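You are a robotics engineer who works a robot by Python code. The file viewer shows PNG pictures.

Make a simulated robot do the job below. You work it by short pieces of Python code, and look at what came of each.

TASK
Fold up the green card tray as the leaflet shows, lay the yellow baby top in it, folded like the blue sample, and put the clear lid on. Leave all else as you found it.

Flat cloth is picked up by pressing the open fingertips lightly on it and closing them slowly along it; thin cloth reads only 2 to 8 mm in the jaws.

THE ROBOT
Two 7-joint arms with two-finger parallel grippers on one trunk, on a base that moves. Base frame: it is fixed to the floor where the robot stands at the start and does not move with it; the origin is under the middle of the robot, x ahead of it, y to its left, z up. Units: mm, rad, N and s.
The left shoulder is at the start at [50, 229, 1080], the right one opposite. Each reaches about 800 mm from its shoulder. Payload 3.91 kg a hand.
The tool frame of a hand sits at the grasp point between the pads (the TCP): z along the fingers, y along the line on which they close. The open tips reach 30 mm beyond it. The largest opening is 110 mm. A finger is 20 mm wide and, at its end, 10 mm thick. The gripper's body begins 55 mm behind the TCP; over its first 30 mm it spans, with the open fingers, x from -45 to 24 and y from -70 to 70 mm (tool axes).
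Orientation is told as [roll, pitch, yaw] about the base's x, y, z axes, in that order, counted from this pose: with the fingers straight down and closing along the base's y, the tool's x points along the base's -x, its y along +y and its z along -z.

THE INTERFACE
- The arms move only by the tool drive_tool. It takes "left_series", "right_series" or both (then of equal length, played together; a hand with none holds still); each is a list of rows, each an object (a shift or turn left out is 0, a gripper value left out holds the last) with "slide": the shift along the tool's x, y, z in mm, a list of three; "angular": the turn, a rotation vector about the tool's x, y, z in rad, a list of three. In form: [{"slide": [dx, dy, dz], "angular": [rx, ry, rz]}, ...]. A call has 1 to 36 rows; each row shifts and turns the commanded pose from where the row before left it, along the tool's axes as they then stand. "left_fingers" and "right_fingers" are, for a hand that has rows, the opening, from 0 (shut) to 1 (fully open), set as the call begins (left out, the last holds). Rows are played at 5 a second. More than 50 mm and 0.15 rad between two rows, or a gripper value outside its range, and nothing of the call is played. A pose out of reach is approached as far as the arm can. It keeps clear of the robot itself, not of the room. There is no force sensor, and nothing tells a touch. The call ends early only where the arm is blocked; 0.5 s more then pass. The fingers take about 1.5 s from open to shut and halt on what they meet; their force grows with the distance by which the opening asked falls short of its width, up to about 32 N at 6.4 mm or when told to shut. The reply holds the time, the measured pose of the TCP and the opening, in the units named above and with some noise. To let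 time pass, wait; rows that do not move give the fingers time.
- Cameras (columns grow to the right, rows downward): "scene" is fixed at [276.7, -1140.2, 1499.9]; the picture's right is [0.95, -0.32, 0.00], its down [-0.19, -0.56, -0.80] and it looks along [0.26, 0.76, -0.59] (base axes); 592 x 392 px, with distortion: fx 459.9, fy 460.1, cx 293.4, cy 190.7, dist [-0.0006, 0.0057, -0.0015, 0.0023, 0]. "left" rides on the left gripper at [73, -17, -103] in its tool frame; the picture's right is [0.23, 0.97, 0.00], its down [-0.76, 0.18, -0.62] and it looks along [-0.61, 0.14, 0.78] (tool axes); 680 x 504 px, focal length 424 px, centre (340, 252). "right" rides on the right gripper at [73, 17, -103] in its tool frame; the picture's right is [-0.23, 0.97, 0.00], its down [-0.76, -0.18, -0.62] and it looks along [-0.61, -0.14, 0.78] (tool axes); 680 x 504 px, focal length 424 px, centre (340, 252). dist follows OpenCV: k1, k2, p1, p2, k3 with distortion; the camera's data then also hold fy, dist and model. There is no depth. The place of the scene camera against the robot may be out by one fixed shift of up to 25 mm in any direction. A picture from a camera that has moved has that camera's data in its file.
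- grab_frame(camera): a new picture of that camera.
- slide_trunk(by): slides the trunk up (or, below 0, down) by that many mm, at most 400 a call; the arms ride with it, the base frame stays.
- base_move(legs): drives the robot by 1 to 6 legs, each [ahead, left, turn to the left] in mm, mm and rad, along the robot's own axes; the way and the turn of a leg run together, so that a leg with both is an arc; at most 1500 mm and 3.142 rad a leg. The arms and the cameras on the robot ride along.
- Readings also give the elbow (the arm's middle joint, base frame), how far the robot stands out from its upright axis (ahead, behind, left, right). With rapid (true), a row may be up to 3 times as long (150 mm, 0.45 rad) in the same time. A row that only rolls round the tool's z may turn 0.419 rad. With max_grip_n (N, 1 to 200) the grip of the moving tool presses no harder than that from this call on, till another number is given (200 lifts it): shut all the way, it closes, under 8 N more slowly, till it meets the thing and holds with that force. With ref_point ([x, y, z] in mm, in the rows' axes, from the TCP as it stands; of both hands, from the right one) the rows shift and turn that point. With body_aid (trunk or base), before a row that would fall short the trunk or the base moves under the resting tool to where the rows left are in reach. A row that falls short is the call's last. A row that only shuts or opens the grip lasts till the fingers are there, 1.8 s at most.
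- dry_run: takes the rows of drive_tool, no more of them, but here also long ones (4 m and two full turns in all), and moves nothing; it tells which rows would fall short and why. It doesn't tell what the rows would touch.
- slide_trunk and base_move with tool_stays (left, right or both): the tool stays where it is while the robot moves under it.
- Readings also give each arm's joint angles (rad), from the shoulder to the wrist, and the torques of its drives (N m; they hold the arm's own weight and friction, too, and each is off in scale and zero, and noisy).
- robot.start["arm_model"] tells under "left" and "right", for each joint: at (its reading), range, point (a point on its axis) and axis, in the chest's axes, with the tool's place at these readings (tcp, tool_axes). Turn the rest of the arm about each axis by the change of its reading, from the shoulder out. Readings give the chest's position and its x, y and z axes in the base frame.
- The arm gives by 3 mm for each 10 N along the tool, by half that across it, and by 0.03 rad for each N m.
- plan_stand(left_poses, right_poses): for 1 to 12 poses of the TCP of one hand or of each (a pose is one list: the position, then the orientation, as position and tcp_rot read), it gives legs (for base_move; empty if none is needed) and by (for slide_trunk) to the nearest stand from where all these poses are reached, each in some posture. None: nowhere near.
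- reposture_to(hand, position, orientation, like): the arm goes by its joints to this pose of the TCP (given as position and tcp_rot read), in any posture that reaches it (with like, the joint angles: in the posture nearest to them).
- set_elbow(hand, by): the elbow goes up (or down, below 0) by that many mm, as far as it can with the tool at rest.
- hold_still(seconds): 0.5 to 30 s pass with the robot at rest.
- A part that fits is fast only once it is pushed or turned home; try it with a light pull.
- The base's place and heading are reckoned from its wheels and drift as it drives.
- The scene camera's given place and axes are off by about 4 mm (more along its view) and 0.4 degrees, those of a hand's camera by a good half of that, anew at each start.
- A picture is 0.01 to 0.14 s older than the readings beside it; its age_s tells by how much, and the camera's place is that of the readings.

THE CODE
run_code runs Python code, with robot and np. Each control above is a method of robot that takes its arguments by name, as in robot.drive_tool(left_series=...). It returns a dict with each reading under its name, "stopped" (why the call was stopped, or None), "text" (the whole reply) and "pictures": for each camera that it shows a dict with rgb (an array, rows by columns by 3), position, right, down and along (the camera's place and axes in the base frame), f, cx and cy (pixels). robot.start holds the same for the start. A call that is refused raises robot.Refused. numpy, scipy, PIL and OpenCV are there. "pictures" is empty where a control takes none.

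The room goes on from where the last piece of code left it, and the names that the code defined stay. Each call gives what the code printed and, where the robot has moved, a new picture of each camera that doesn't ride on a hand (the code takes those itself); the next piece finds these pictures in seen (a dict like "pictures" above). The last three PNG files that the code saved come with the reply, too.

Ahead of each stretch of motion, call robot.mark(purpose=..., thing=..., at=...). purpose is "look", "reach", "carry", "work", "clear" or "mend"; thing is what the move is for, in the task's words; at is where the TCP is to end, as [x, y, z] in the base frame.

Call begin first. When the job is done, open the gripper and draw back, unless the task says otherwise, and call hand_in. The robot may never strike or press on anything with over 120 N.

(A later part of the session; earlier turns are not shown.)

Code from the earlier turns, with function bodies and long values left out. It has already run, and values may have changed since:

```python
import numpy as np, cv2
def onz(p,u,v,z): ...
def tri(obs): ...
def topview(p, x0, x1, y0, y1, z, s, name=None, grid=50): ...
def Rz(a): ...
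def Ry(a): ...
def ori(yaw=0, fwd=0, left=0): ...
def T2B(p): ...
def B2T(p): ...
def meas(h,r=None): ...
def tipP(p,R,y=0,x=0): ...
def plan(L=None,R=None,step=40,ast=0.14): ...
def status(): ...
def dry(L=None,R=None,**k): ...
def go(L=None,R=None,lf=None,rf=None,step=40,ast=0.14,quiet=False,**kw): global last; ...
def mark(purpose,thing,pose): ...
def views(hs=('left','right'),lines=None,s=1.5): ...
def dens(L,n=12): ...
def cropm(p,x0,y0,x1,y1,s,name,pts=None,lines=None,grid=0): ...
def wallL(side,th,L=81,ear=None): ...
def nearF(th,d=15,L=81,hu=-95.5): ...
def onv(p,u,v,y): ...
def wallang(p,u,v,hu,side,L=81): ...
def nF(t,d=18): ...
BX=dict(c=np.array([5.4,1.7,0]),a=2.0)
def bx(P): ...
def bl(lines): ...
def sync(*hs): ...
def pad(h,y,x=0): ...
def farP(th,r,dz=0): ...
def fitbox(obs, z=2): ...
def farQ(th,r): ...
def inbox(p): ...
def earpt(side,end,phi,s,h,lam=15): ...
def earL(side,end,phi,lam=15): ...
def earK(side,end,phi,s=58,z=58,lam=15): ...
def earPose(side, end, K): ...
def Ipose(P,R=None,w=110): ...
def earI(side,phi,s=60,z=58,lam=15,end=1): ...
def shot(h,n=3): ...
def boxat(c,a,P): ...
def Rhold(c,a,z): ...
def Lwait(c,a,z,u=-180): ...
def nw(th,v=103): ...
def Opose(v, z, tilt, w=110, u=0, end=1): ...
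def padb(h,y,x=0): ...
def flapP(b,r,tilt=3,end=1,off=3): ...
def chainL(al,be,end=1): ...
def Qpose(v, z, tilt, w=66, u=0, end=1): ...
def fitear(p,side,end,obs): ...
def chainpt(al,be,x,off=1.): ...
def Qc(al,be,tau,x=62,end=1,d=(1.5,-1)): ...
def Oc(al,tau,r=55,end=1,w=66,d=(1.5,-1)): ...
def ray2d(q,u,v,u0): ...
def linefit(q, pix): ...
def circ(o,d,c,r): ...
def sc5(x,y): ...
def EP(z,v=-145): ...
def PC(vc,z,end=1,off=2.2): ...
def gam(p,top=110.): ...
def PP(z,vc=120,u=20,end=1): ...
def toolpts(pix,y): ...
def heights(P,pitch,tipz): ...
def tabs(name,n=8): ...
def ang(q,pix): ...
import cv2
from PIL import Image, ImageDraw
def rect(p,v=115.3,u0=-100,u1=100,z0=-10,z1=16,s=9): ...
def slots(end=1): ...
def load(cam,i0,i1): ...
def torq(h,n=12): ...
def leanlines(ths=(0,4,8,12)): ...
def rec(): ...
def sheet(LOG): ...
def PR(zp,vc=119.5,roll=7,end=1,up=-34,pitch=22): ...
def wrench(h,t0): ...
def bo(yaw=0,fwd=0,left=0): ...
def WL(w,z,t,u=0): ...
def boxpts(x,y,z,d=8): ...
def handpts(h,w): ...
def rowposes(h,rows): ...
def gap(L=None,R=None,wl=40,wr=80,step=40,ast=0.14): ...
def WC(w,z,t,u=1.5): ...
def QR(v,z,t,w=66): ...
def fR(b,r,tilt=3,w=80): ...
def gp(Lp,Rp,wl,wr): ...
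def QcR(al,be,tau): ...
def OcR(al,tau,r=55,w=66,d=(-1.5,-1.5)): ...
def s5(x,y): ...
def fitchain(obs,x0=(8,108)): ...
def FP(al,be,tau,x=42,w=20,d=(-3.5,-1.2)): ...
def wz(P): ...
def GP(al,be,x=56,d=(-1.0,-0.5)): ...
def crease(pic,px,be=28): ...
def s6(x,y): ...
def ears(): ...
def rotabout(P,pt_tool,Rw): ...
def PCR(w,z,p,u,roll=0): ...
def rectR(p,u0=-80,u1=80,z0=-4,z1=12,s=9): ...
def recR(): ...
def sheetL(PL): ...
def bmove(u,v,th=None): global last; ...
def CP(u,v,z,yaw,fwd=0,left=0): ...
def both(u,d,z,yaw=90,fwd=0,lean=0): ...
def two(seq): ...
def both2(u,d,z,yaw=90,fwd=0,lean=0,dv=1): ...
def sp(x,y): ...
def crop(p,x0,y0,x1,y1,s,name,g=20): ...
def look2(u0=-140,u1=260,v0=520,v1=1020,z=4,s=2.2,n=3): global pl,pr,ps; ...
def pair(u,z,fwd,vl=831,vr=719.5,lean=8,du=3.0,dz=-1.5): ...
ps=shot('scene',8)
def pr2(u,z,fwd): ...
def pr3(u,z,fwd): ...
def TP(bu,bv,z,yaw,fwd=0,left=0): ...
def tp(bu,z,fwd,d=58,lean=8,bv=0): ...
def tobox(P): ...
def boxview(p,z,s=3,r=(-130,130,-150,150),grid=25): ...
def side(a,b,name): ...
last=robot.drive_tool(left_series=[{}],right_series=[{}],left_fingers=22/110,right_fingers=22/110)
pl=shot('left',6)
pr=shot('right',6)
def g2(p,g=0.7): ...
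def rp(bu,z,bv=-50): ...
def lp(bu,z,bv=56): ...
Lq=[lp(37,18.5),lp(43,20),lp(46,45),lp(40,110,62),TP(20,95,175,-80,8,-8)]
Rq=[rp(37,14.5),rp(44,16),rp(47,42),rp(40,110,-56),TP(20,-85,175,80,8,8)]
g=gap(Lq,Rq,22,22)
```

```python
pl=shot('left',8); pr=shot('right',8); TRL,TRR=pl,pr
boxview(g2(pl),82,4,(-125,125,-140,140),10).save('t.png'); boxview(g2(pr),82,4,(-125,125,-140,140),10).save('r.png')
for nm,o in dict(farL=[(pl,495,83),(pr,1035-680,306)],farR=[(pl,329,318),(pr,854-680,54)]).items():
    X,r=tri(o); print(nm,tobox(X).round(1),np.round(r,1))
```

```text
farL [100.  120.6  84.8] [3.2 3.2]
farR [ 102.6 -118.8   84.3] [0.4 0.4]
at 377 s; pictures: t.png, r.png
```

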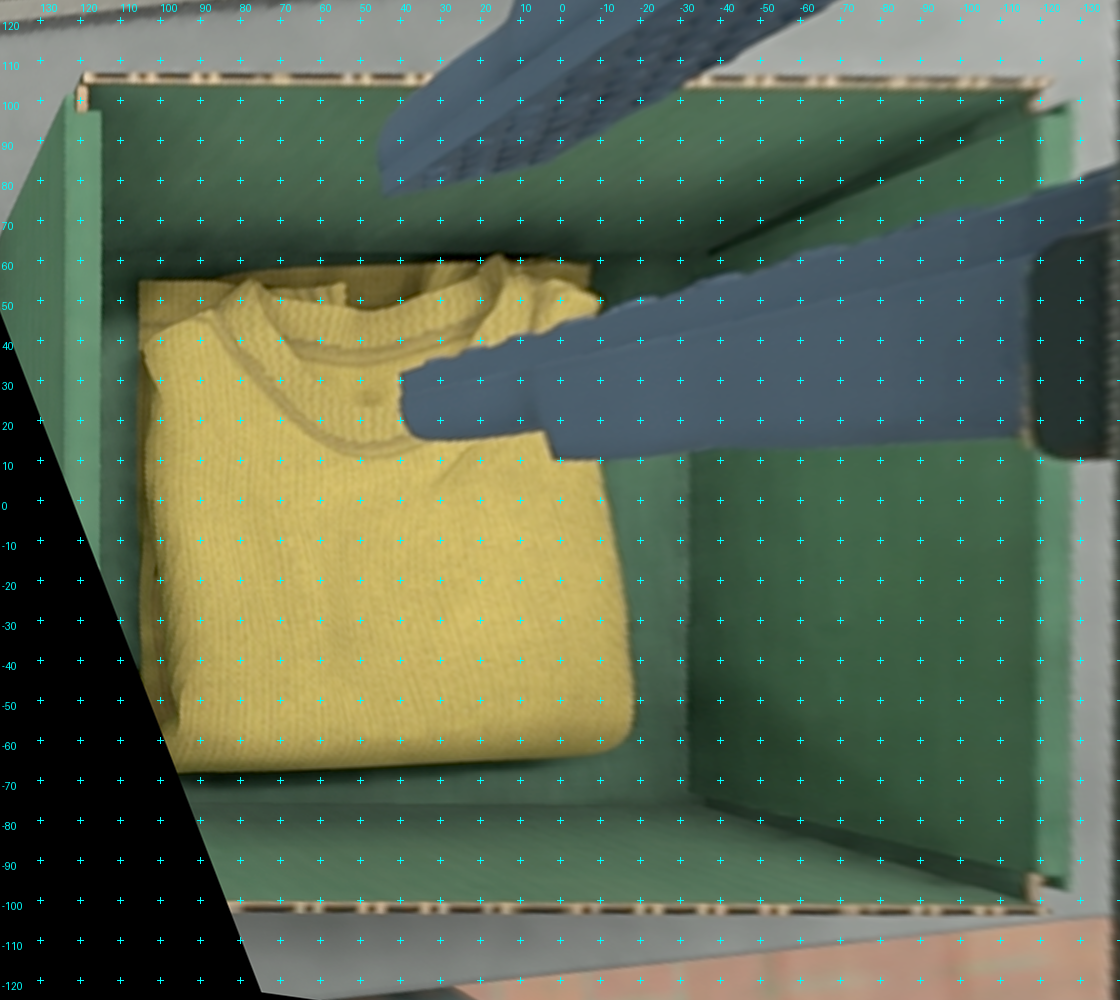

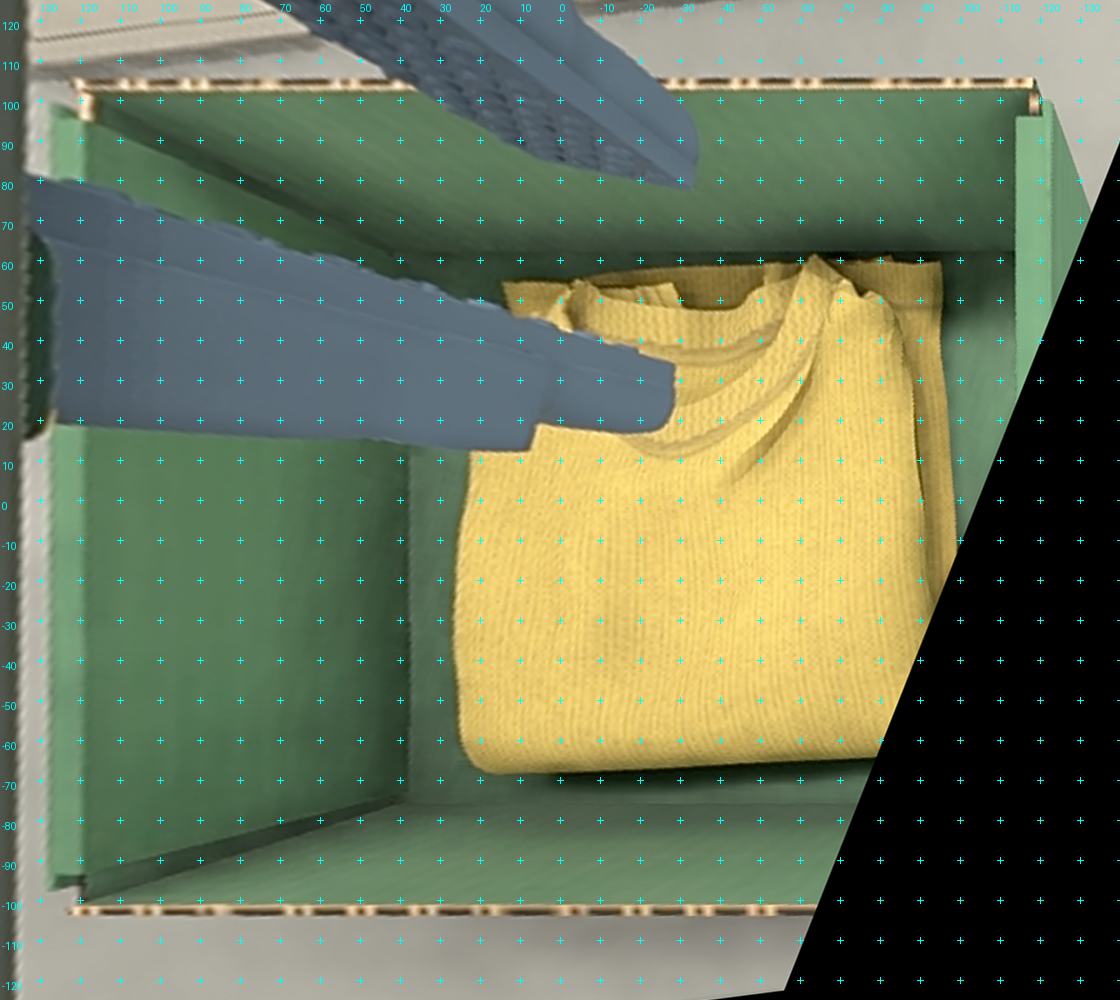

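```python
BOX1=dict(c=BX['c'].copy(),a=BX['a'])
robot.mark(purpose='reach',thing='clear lid',at=T2B([435,860,50]).round(1).tolist())
bmove(-295,771)
status()
VC=769
s=[both(300,100,150,85,28,5)]
s2=[both(400,92,80,88,40,3),both(432,90,45,90,44,0),both(434,90,20,90,44,0)]
s3=[both(300,90,20,90,35,0),both(140,90,20,90,20,0)]
print(gap(**two(s),wl=4,wr=4)); dry(**two(s+s2+s3))
```

```text
None [234.1, 96.2, 0.168] [-301.   745.9    0. ]
left tip [ 79.6 842.1 178.6] err [-0.9  1.5  1.6] rot [-0.    0.   -0.01] w 22.2 q [ 1.59  0.75 -1.78  2.17  1.38 -1.23 -0.07]
right tip [ 60.6 664.2 180.4] err [1.  1.6 3.7] rot [-0.  0. -0.] w 21.9 q [ 1.41  0.66 -1.58  2.22  1.25 -1.44  0.27]
[94, 97, 101, 104, 109, 113]
21 rows
right hand would fall short: row 13 (row 13: the arm is stretched; short by 11.0 mm and 0.0 rad; another posture of the arm reaches the last pose; with body_aid the robot looks for a place from which the rows are in reach)
at 383 s; pictures: scene
```

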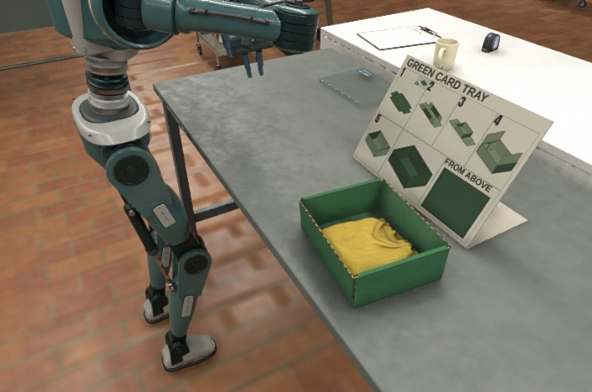

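```python
VC=758
s=[both(350,100,130,88,36,4)]
g=gap(**two(s),wl=4,wr=4); assert min(g)>20
go(**two(s),lf=0,rf=0,step=40,max_grip_n=200)
look2(n=8); LL1,LR1=pl,pr
def enh(im):
    a=np.asarray(im).astype(float); m=cv2.GaussianBlur(a,(0,0),25); return Image.fromarray(np.clip(128+(a-m)*4,0,255).astype(np.uint8))
side(enh(topview(pl,380,640,610,920,20,2.2,None,25)),enh(topview(pr,380,640,610,920,20,2.2,None,25)),'t.png')
```

```text
8 rows t 386.0
left tip [347.  863.3 128.6] err [-3.   5.4 -1.4] rot [-0.    0.   -0.01] w 0.0 q [ 1.45  0.48 -1.82  1.39  0.93 -0.87 -0.33]
right tip [350.6 659.8 132. ] err [0.6 1.8 2. ] rot [ 0. -0. -0.] w 0.1 q [ 1.36  0.38 -1.68  1.31  0.87 -0.97 -0.36]
at 386 s; pictures: scene, l.png, t.png
```

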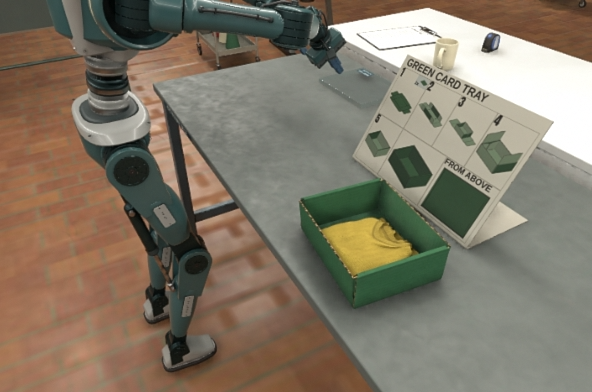

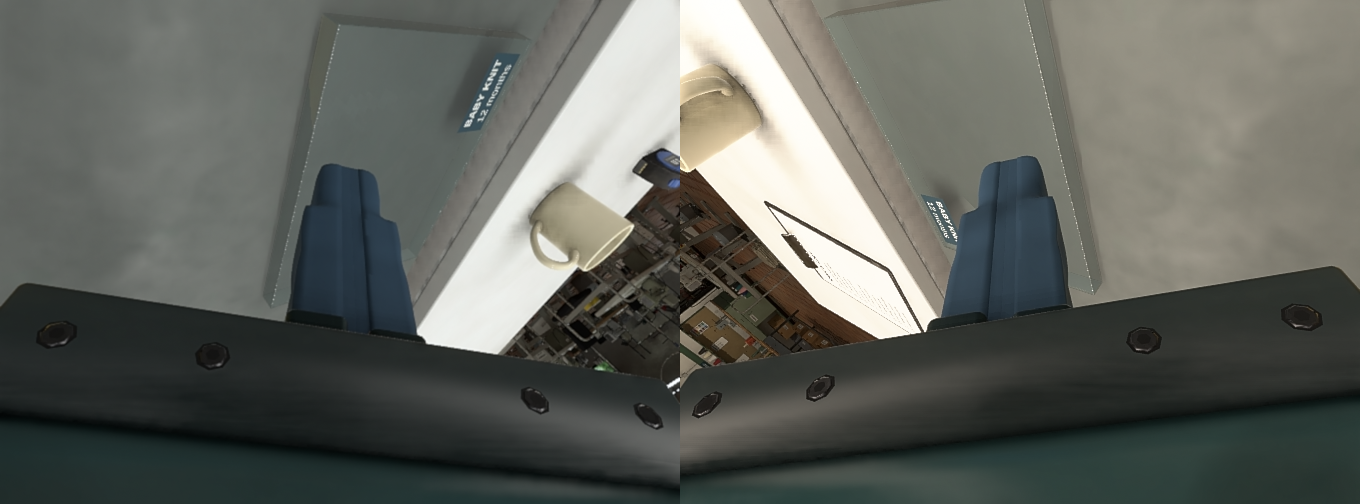

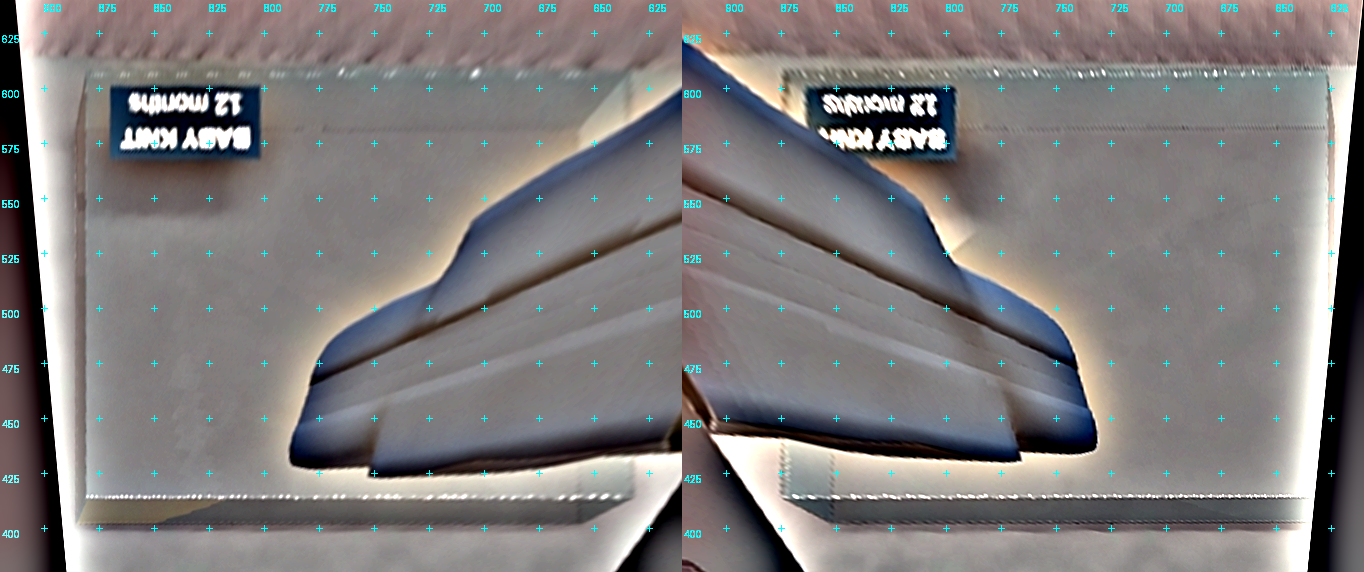

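```python
def ecrop(p,x0,y0,x1,y1,s,k=3.0,g=10):
    q=dict(p); a=p['rgb'].astype(float); m=np.median(a[y0:y1,x0:x1].reshape(-1,3),0); q['rgb']=np.clip(128+(a-m)*k,0,255).astype(np.uint8); return crop(q,x0,y0,x1,y1,s,None,g)
ims=[ecrop(pl,305,0,365,60,7),ecrop(pl,490,15,550,75,7),ecrop(pl,245,260,305,320,7),ecrop(pr,125,0,185,60,7),ecrop(pr,320,0,380,60,7),ecrop(pr,380,250,440,310,7)]
im=Image.new('RGB',(1260,840))
for i,a in enumerate(ims): im.paste(a,(420*(i%3),420*(i//3)))
im.save('r.png'); print(pl['position'],pr['position'])
side(enh(topview(pl,380,640,610,920,0,2.2,None,25)),enh(topview(pr,380,640,610,920,0,2.2,None,25)),'t.png')
```

```text
[256.87 945.27 218.  ] [259.53 579.29 221.54]
at 386 s; pictures: r.png, t.png
```

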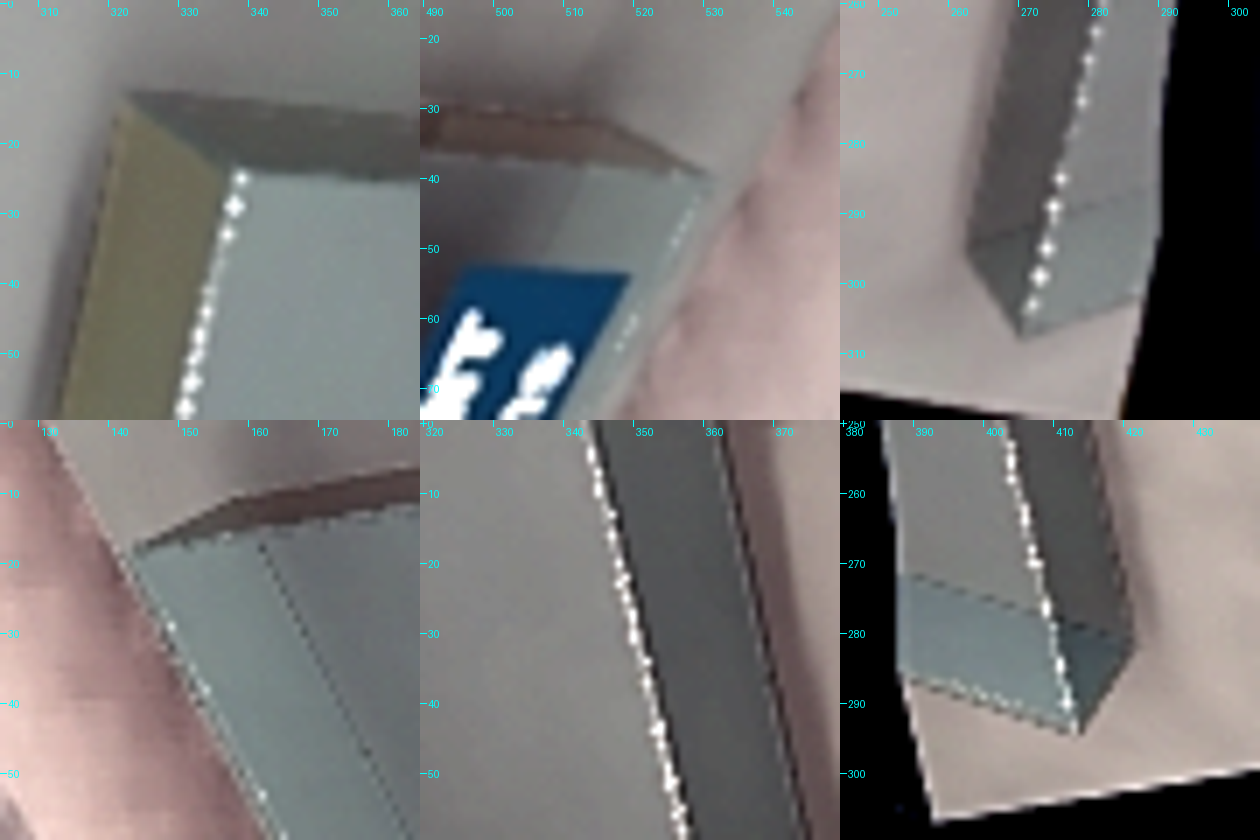

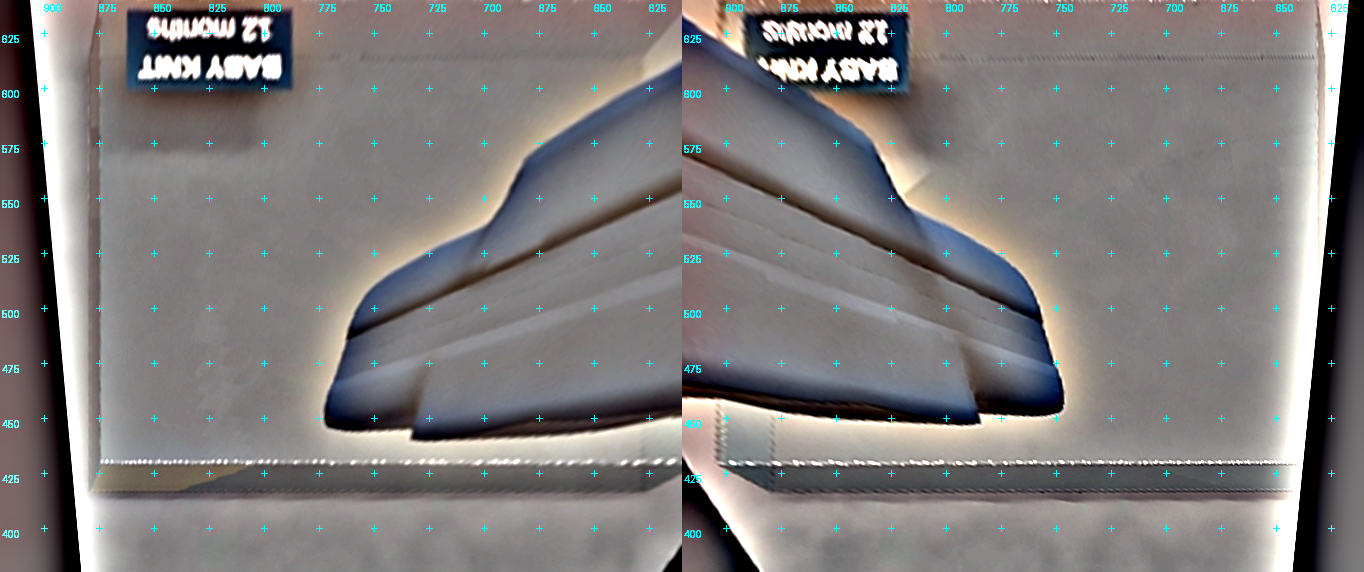

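```python
VC=755
for f,le in ((48,8),(50,10),(53,10)):
    s=[both(425,92,70,90,f-4,le),both(442,90,38,90,f,le),both(442,90,22,90,f,le)]
    s3=[both(300,90,22,90,f,le),both(130,90,22,90,f-5,le)]
    dry(**two(s+s3))
```

```text
14 rows
every row is in reach
14 rows
every row is in reach
14 rows
every row is in reach
at 386 s; pictures: scene
```

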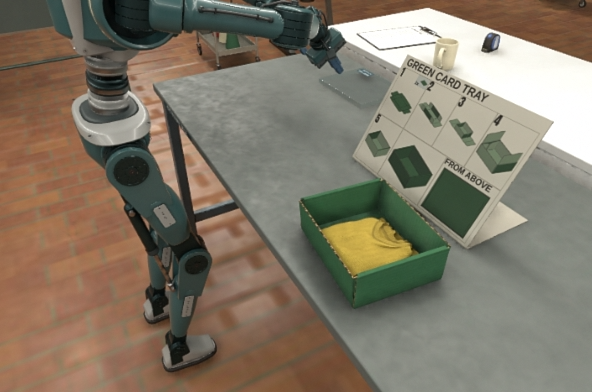

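```python
s=[both(425,92,70,90,44,8),both(444,90,38,90,48,8)]
mark('reach','clear lid',both(444,90,22,90,48,8)[0])
go(**two(s),step=30)
go(**two([both(444,90,19,90,48,8)]),step=8)
look2(n=3)
```

```text
6 rows t 387.7
left tip [443.  846.   40.1] err [-0.8  1.3  2.2] rot [-0.    0.01 -0.01] w 0.0 q [ 1.19  0.12 -1.83  0.56  0.93 -0.35 -0.59]
right tip [444.8 667.3  40.9] err [0.9 2.2 3. ] rot [ 0.  0. -0.] w 0.1 q [ 1.14 -0.01 -1.66  0.41  0.89 -0.38 -0.72]
3 rows t 390.2
left tip [442.3 846.3  23.5] err [-1.9  1.6  4.2] rot [-0.01 -0.01 -0.01] w 0.0 q [ 1.14  0.05 -1.82  0.42  1.01 -0.28 -0.69]
right tip [441.8 669.5  24.2] err [-2.4  4.5  5. ] rot [ 0.   -0.01 -0.  ] w 0.1 q [ 1.06 -0.18 -0.75  0.07  0.43 -0.28 -1.21]
at 390 s; pictures: scene, l.png
```

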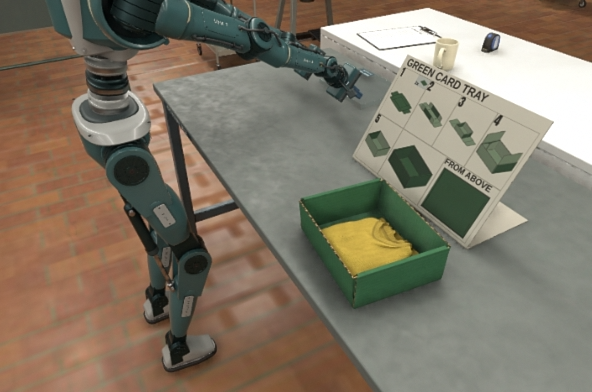

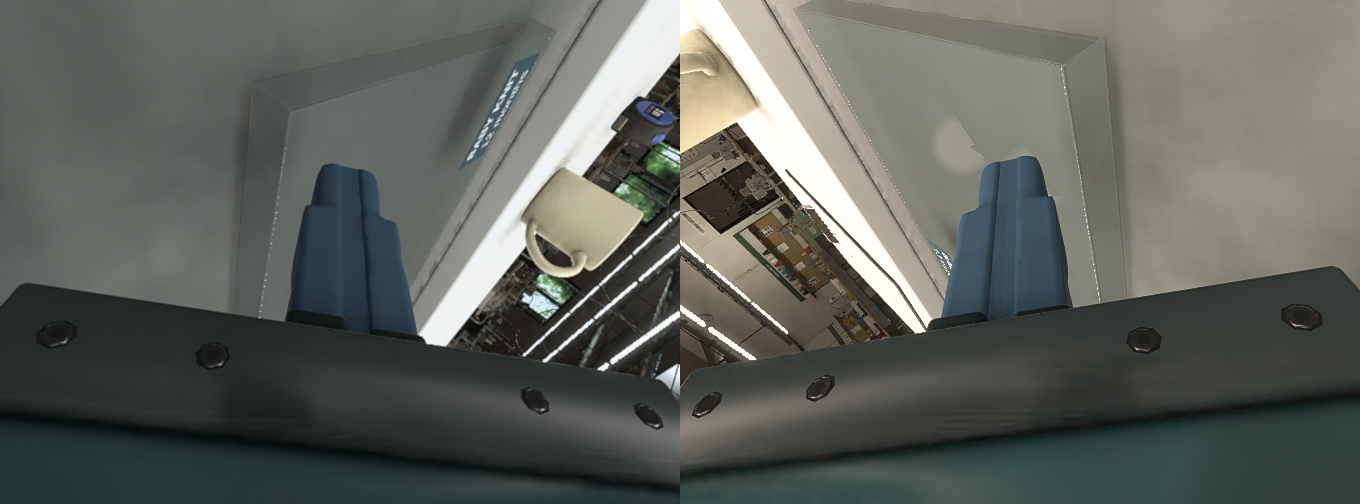

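```python
mark('work','clear lid (draw it within reach)',both(125,90,18,90,44,8)[0])
s=[both(430,90,17.5,90,48,8),both(360,90,17.5,90,47,8)]
go(**two(s),step=14)
look2(n=3); print(last['right_elbow'])
side(enh(topview(pl,280,560,610,920,18,2.2,None,25)),enh(topview(pr,280,560,610,920,18,2.2,None,25)),'t.png')
```

```text
7 rows t 392.0
left tip [358.9 843.5  22.7] err [-1.3 -1.3  4.9] rot [-0.   -0.01 -0.01] w 0.0 q [ 1.14  0.38 -1.78  1.15  0.35 -0.6  -0.06]
right tip [363.7 666.   24.7] err [3.5 0.8 6.9] rot [ 0.   -0.01  0.01] w 0.1 q [ 0.64  0.14 -0.76  1.08  0.11 -0.75 -0.88]
[521.6, -120.4, 1026.9]
at 392 s; pictures: scene, l.png, t.png
```

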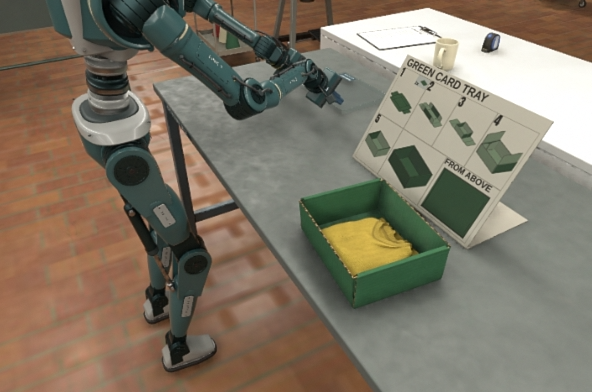

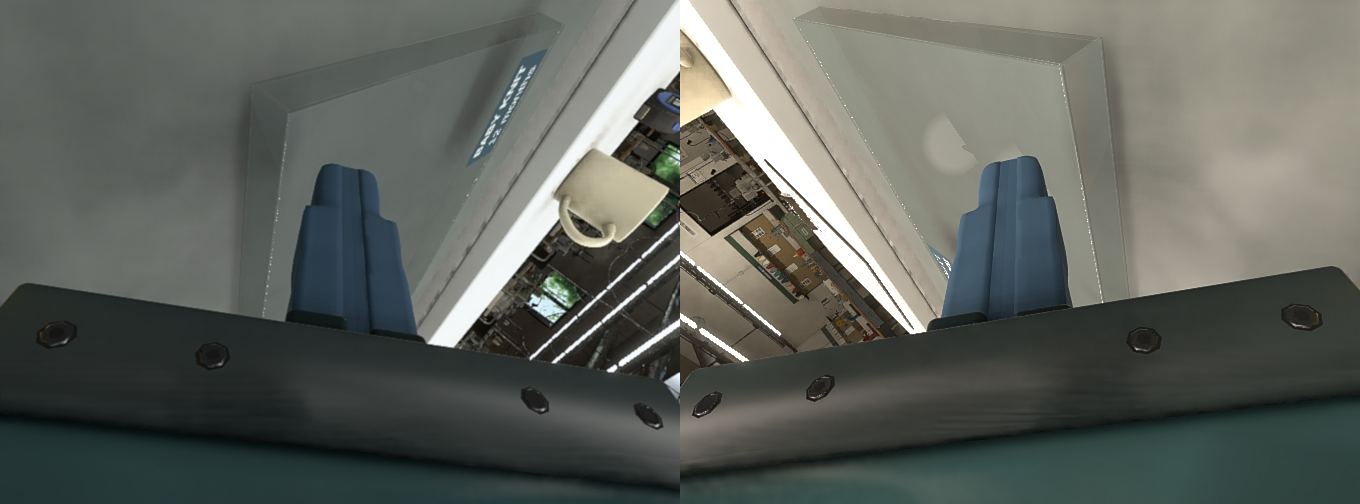

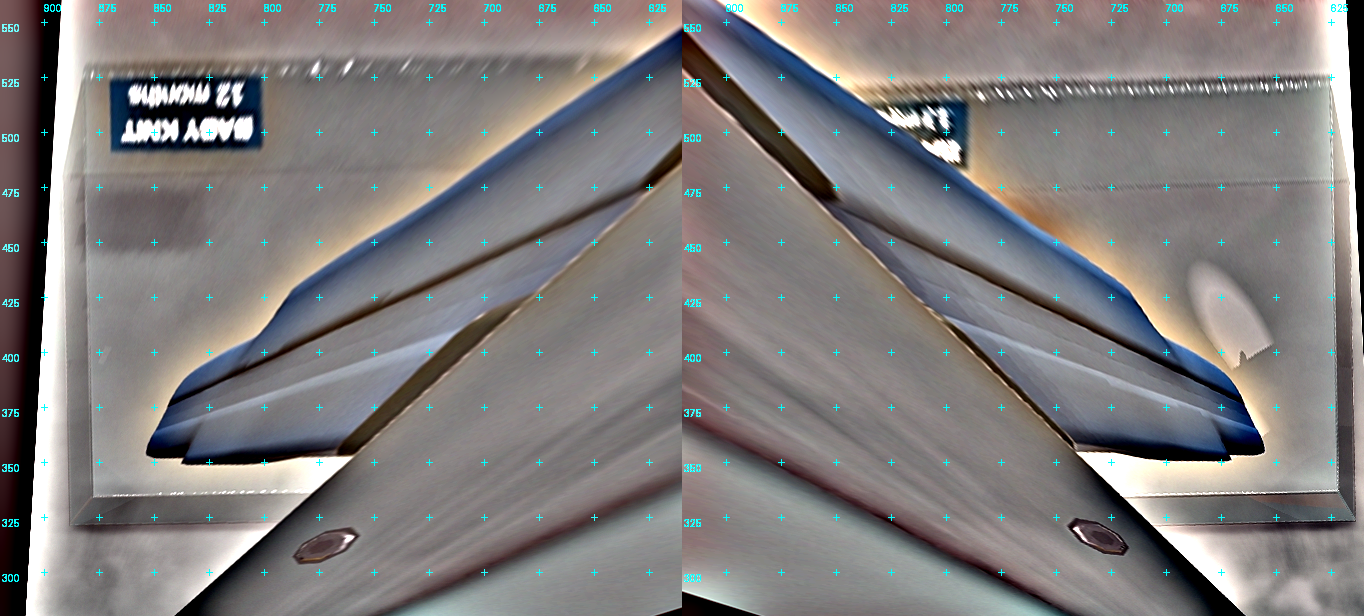

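```python
s=[both(260,90,17.5,90,45,8),both(160,90,17.5,90,42,8)]
s2=[both(162,98,50,90,36,6),both(215,140,65,90,10,0),both(232,146,45,90,0,0),both(232,146,5,90,0,0),both(232,134,5,90,0,0),both(200,134,80,90,0,0),both(60,134,140,90,0,0)]
dry(**two(s+s2))
W,a,n=plan(**two(s+s2)); r=robot.dry_run(**a); print({k:v for k,v in r.items() if k!='pictures'})
```

```text
22 rows
every row is in reach
{'stopped': None, 'text': 'every row is in reach', 'every row is in reach': ''}
at 392 s; pictures: scene
```

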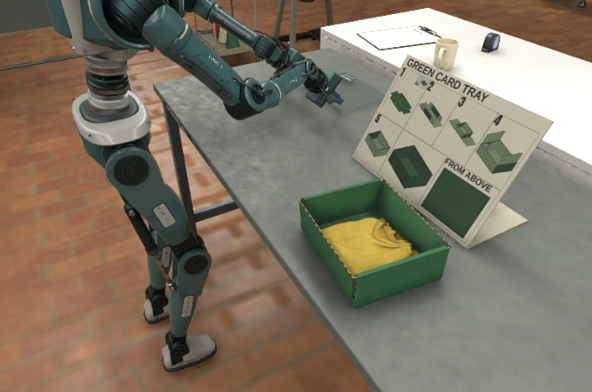

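```python
go(**two(s[:1]),step=25,quiet=True); e=B2T(last['right_elbow']); print(e.round(0)); assert e[2]>120
go(**two(s[1:]),step=25); print(B2T(last['right_elbow']).round(0),B2T(last['left_elbow']).round(0))
look2(n=3)
side(enh(topview(pl,100,360,610,920,18,2.2,None,25)),enh(topview(pr,100,360,610,920,18,2.2,None,25)),'t.png')
```

```text
[-121.  443.  168.]
4 rows t 394.5
left tip [158.3 845.   22.8] err [-1.8  0.2  5.1] rot [-0.   -0.01 -0.01] w 0.0 q [ 1.    0.67 -1.83  1.93  0.08 -1.08  0.18]
right tip [160.9 666.5  23.8] err [0.8 1.7 6.2] rot [-0.   -0.01 -0.  ] w 0.1 q [ 0.18  0.36 -0.8   1.89 -0.09 -1.15 -0.7 ]
[-184.  417.  156.] [ -36. 1149.  301.]
at 395 s; pictures: scene, l.png, t.png
```

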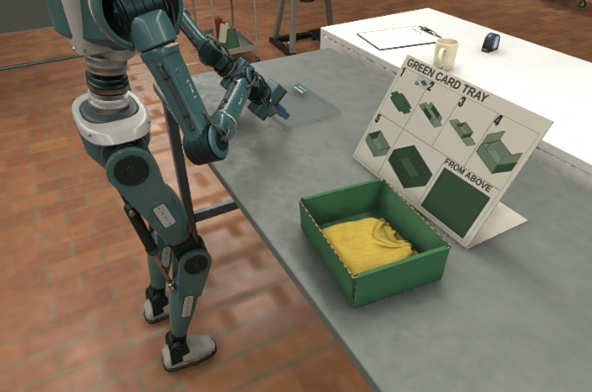

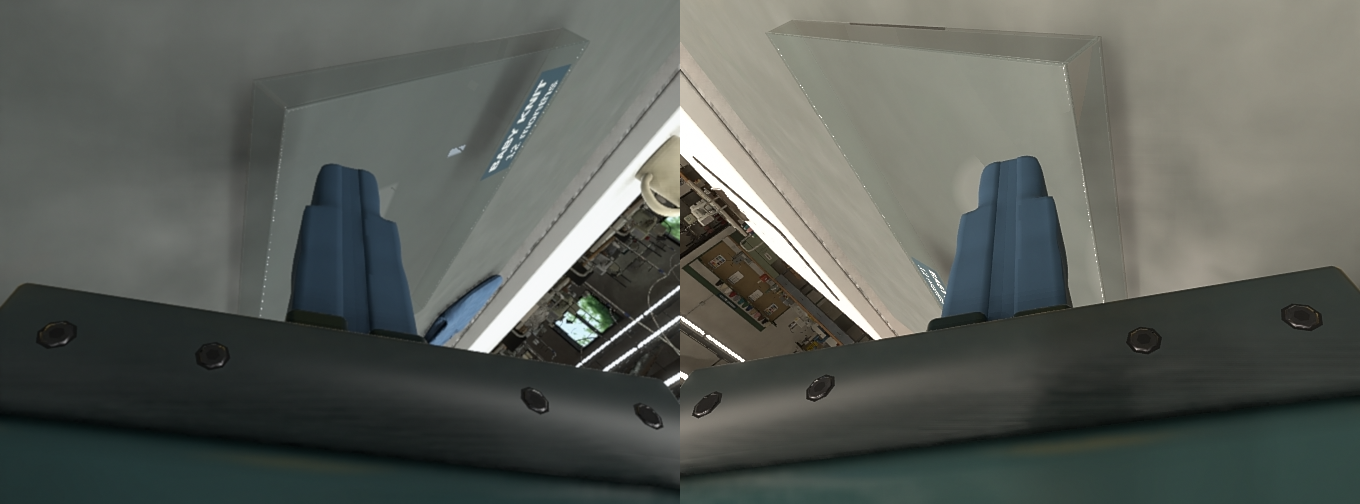

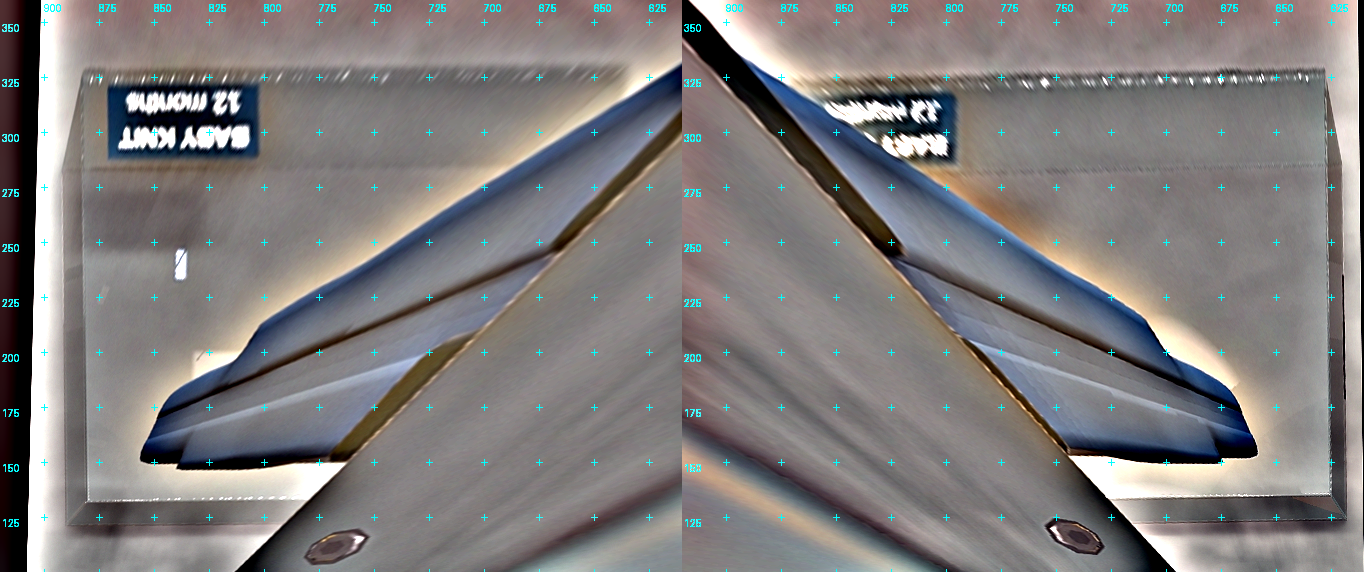

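```python
VC=754
mark('reach','clear lid (its two ends)',both(230,137,5,90,0,0)[0])
go(**two([both(162,96,48,90,37,6)]),step=20,quiet=True)
go(**two([both(210,135,75,90,12,0),both(231,146,70,90,0,0)]),lf=100,rf=100,step=35)
print(B2T(last['right_elbow']).round(0))
look2(n=8); LL2,LR2=pl,pr
side(enh(topview(pl,100,360,610,920,18,2.2,None,25)),enh(topview(pr,100,360,600,910,18,2.2,None,25)),'t.png')
```

```text
6 rows t 397.8
left tip [229.1 903.7  71.4] err [-1.9  3.9  1.4] rot [-0.   -0.   -0.01] w 100.7 q [ 1.34  0.52 -1.69  1.33  1.43 -1.29 -0.74]
right tip [231.4 608.8  71.7] err [0.3 0.8 1.7] rot [ 0. -0.  0.] w 100.0 q [ 0.76  0.17 -0.61  1.27  0.54 -1.83 -1.05]
[-26. 474. 229.]
at 398 s; pictures: scene, l.png, t.png
```

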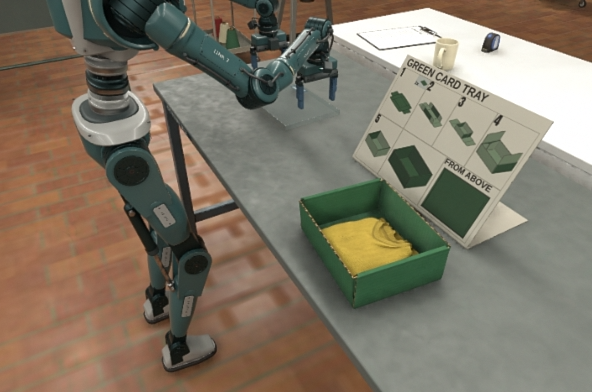

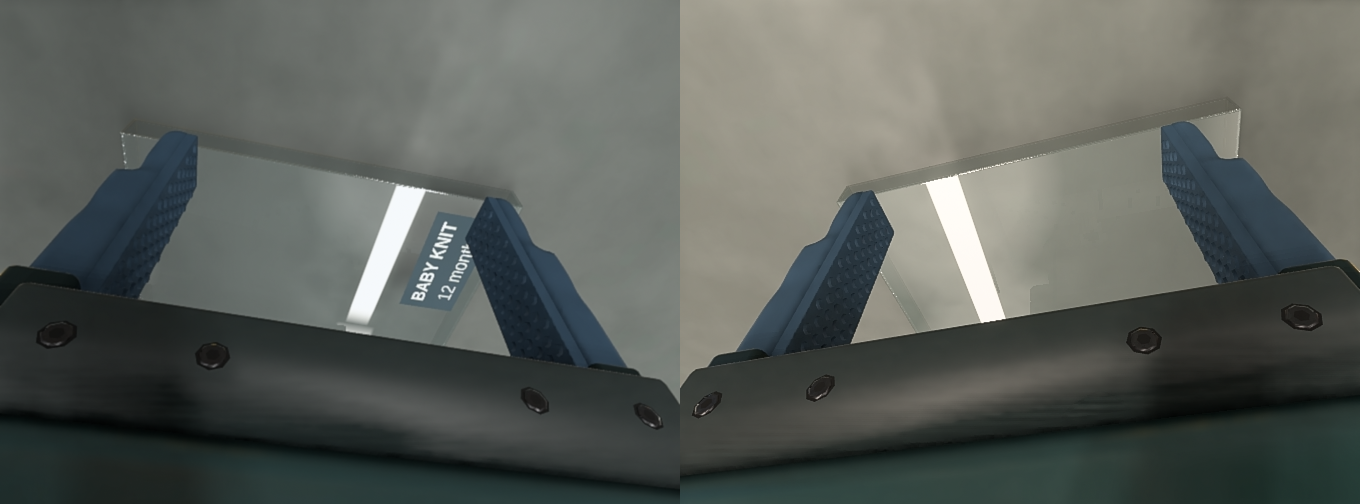

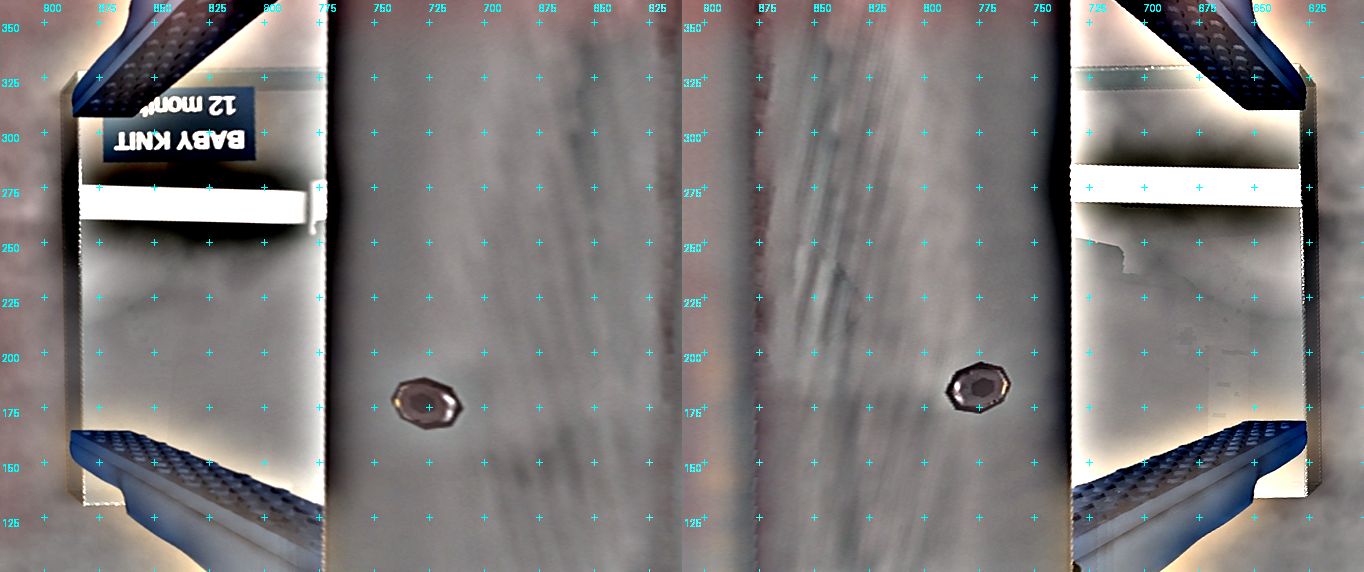

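```python
ims=[ecrop(pl,105,105,165,165,7),ecrop(pl,480,170,540,230,7),ecrop(pr,145,165,205,225,7),ecrop(pr,515,80,575,140,7)]
im=Image.new('RGB',(840,840))
for i,a in enumerate(ims): im.paste(a,(420*(i%2),420*(i//2)))
im.save('r.png')
```

```text
at 398 s; pictures: r.png
```

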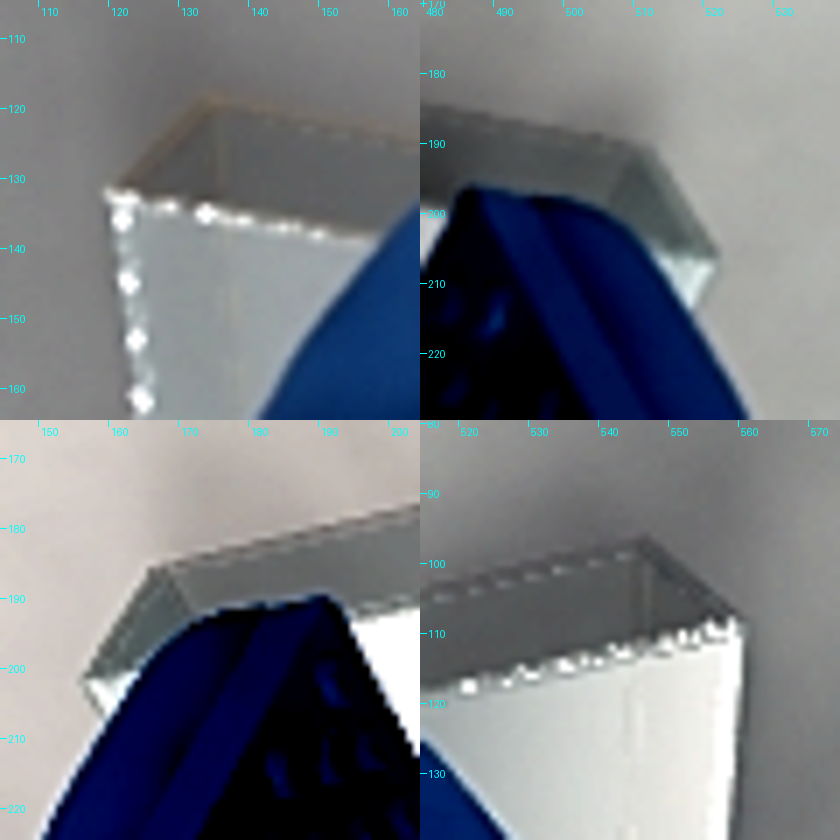

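```python
for nm,p,b,t in (('L',pl,[(133.5,117.5),(512.5,190)],[(119,131),(522.5,206)]),('R',pr,[(548,95.8),(166,185.3)],[(561.5,108),(156,201.5)])):
    B=np.array([onz(p,*x,0.3) for x in b]); print(nm,'bottom',B.round(1).tolist(),np.linalg.norm(B[0]-B[1]).round(1))
    for z in (15,16,17,18,19):
        T=np.array([onz(p,*x,z) for x in t]); print('  z',z,T[:,:2].round(1).tolist(),np.linalg.norm(T[0]-T[1]).round(1))
```

```text
L bottom [[129.6, 881.6, 0.3], [328.5, 884.5, 0.3]] 199.0
  z 15 [[128.5, 880.7], [329.5, 883.8]] 201.1
  z 16 [[128.9, 881.2], [328.9, 884.3]] 200.0
  z 17 [[129.3, 881.7], [328.2, 884.8]] 198.9
  z 18 [[129.8, 882.2], [327.6, 885.3]] 197.9
  z 19 [[130.2, 882.8], [327.0, 885.8]] 196.8
R bottom [[132.9, 626.7, 0.3], [331.9, 629.6, 0.3]] 199.0
  z 15 [[132.5, 627.3], [333.0, 630.6]] 200.5
  z 16 [[132.9, 626.8], [332.3, 630.1]] 199.4
  z 17 [[133.4, 626.4], [331.7, 629.6]] 198.3
  z 18 [[133.8, 625.9], [331.0, 629.1]] 197.3
  z 19 [[134.2, 625.4], [330.4, 628.6]] 196.2
at 398 s; pictures: none, as the robot has not moved
```

```python
print(B2T(last['left_elbow']).round(0))
last=robot.set_elbow(hand='right',by=140); print(last['stopped'],B2T(last['right_elbow']).round(0)); status()
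LC=np.array([230.7,755.6,0]); LA=0.8
def lidpair(c,a,d,z,pitch=0,offL=(0,0,0),offR=(0,0,0),lean=2):
    # c: centre of the lid's open side; pitch>0 lowers the far side
    M=Rz(a)@Ry(pitch)
    return tipP(np.array(c,float)+M@np.array([0,d,z])+offL,M@ori(-90,0,-lean)),tipP(np.array(c,float)+M@np.array([0,-d,z])+offR,M@ori(90,0,lean))
s=[lidpair(LC,LA,146,25,offL=(1.5,-2,-1)),lidpair(LC,LA,144,2.5,offL=(1.5,-2,-1),offR=(0,0,-1))]
go(**two(s),step=20)
```

```text
[  20. 1104.  377.]
None [ 31. 402. 376.]
left tip [228.9 903.7  71.1] err [-2.   3.9  1.1] rot [-0.    0.   -0.01] w 100.7 q [ 1.34  0.52 -1.69  1.33  1.43 -1.29 -0.73]
right tip [232.1 608.4  71.1] err [1.1 0.4 1.1] rot [0. 0. 0.] w 100.0 q [ 1.34  0.43 -1.7   1.27  1.43 -1.3  -0.7 ]
5 rows t 401.2
left tip [230.2 898.6  -0.3] err [ 0.2  1.  -1.8] rot [-0.    0.01 -0.  ] w 100.3 q [ 1.2   0.44 -1.69  1.15  1.39 -1.16 -0.8 ]
right tip [234.4 611.8   2.8] err [1.8 0.3 1.3] rot [-0.  0. -0.] w 100.0 q [ 1.21  0.36 -1.69  1.1   1.4  -1.18 -0.8 ]
at 401 s; pictures: scene
```

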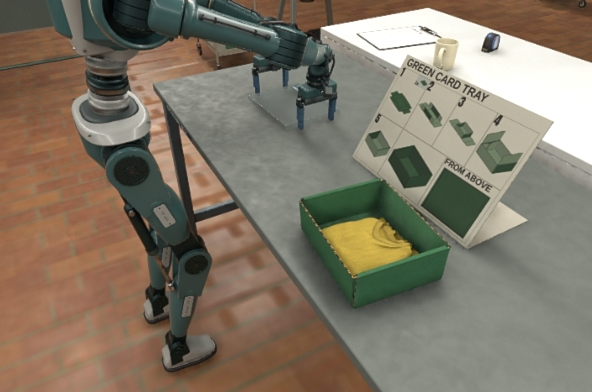

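```python
OL=np.array([0.5,-1,1.5]); OR=np.array([-1.5,0,-1.0])
t0L=np.array(last['left_joint torques']); t0R=np.array(last['right_joint torques'])
s=[lidpair(LC,LA,140,2.5,offL=OL,offR=OR),lidpair(LC,LA,137,2.5,offL=OL,offR=OR),lidpair(LC,LA,134,2.5,offL=OL,offR=OR)]
mark('work','clear lid (hold it between both hands)',s[-1][0])
go(**two(s),step=4)
print(wrench('left',t0L),wrench('right',t0R))
look2(n=3)
```

```text
4 rows t 402.4
left tip [229.4 892.3   3. ] err [ 0.1  3.5 -1. ] rot [ 0.01  0.   -0.  ] w 100.5 q [ 1.21  0.44 -1.69  1.16  1.39 -1.18 -0.78]
right tip [231.4 618.8   3. ] err [ 0.4 -2.5  1.5] rot [-0.01  0.   -0.01] w 100.0 q [ 1.21  0.35 -1.69  1.1   1.38 -1.19 -0.78]
[ 0.8  5.1 -2.5] [-0.5 -7.6 -1.1]
at 402 s; pictures: scene, l.png
```

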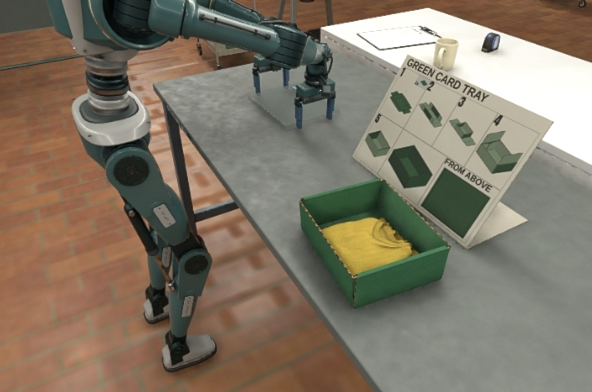

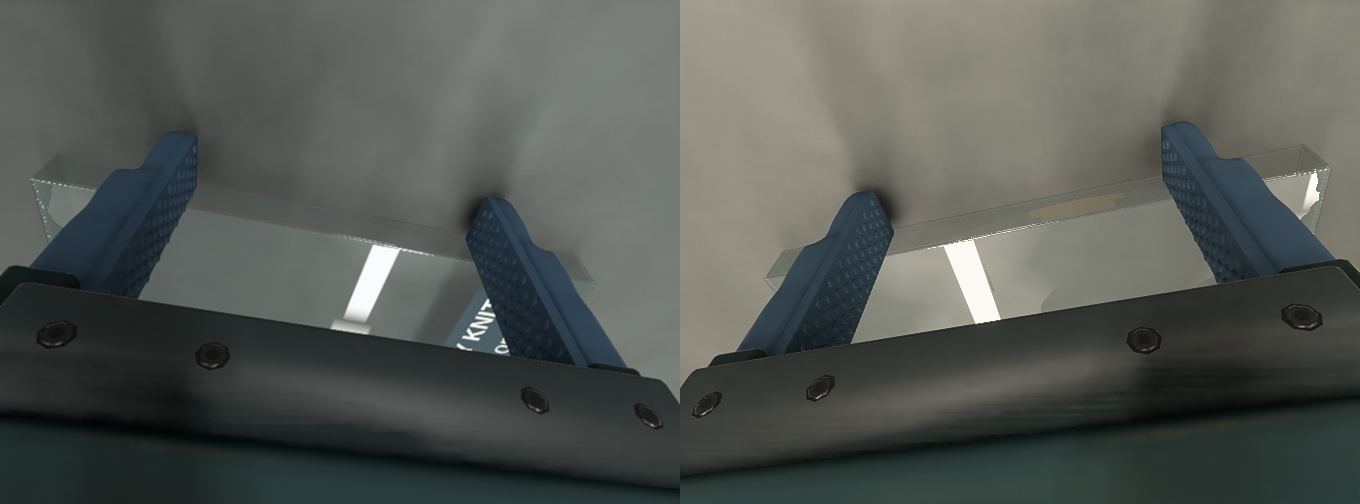

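```python
DD=131.5
s=[lidpair(LC,LA,DD,2.5,offL=OL,offR=OR),lidpair(LC+[0,0,12],LA,DD,2.5,offL=OL,offR=OR),lidpair(LC+[-15,0,45],LA,DD,2.5,offL=OL,offR=OR)]
robot.mark(purpose='carry',thing='clear lid (onto the tray)',at=T2B([45,212,75]).round(1).tolist())
go(**two(s),step=12)
print(wrench('left',t0L),wrench('right',t0R))
look2(n=2)
```

```text
6 rows t 404.0
left tip [212.7 887.4  47.7] err [-1.5  1.3 -1.3] rot [-0.    0.01 -0.  ] w 100.5 q [ 1.29  0.52 -1.69  1.36  1.4  -1.24 -0.67]
right tip [216.8 625.2  46.6] err [0.8 1.2 0.1] rot [-0.    0.   -0.01] w 100.0 q [ 1.29  0.42 -1.7   1.3   1.4  -1.25 -0.67]
[ 1.6 -1.8 -3.4] [ 3.4  3.1 -4.4]
at 404 s; pictures: scene, l.png
```

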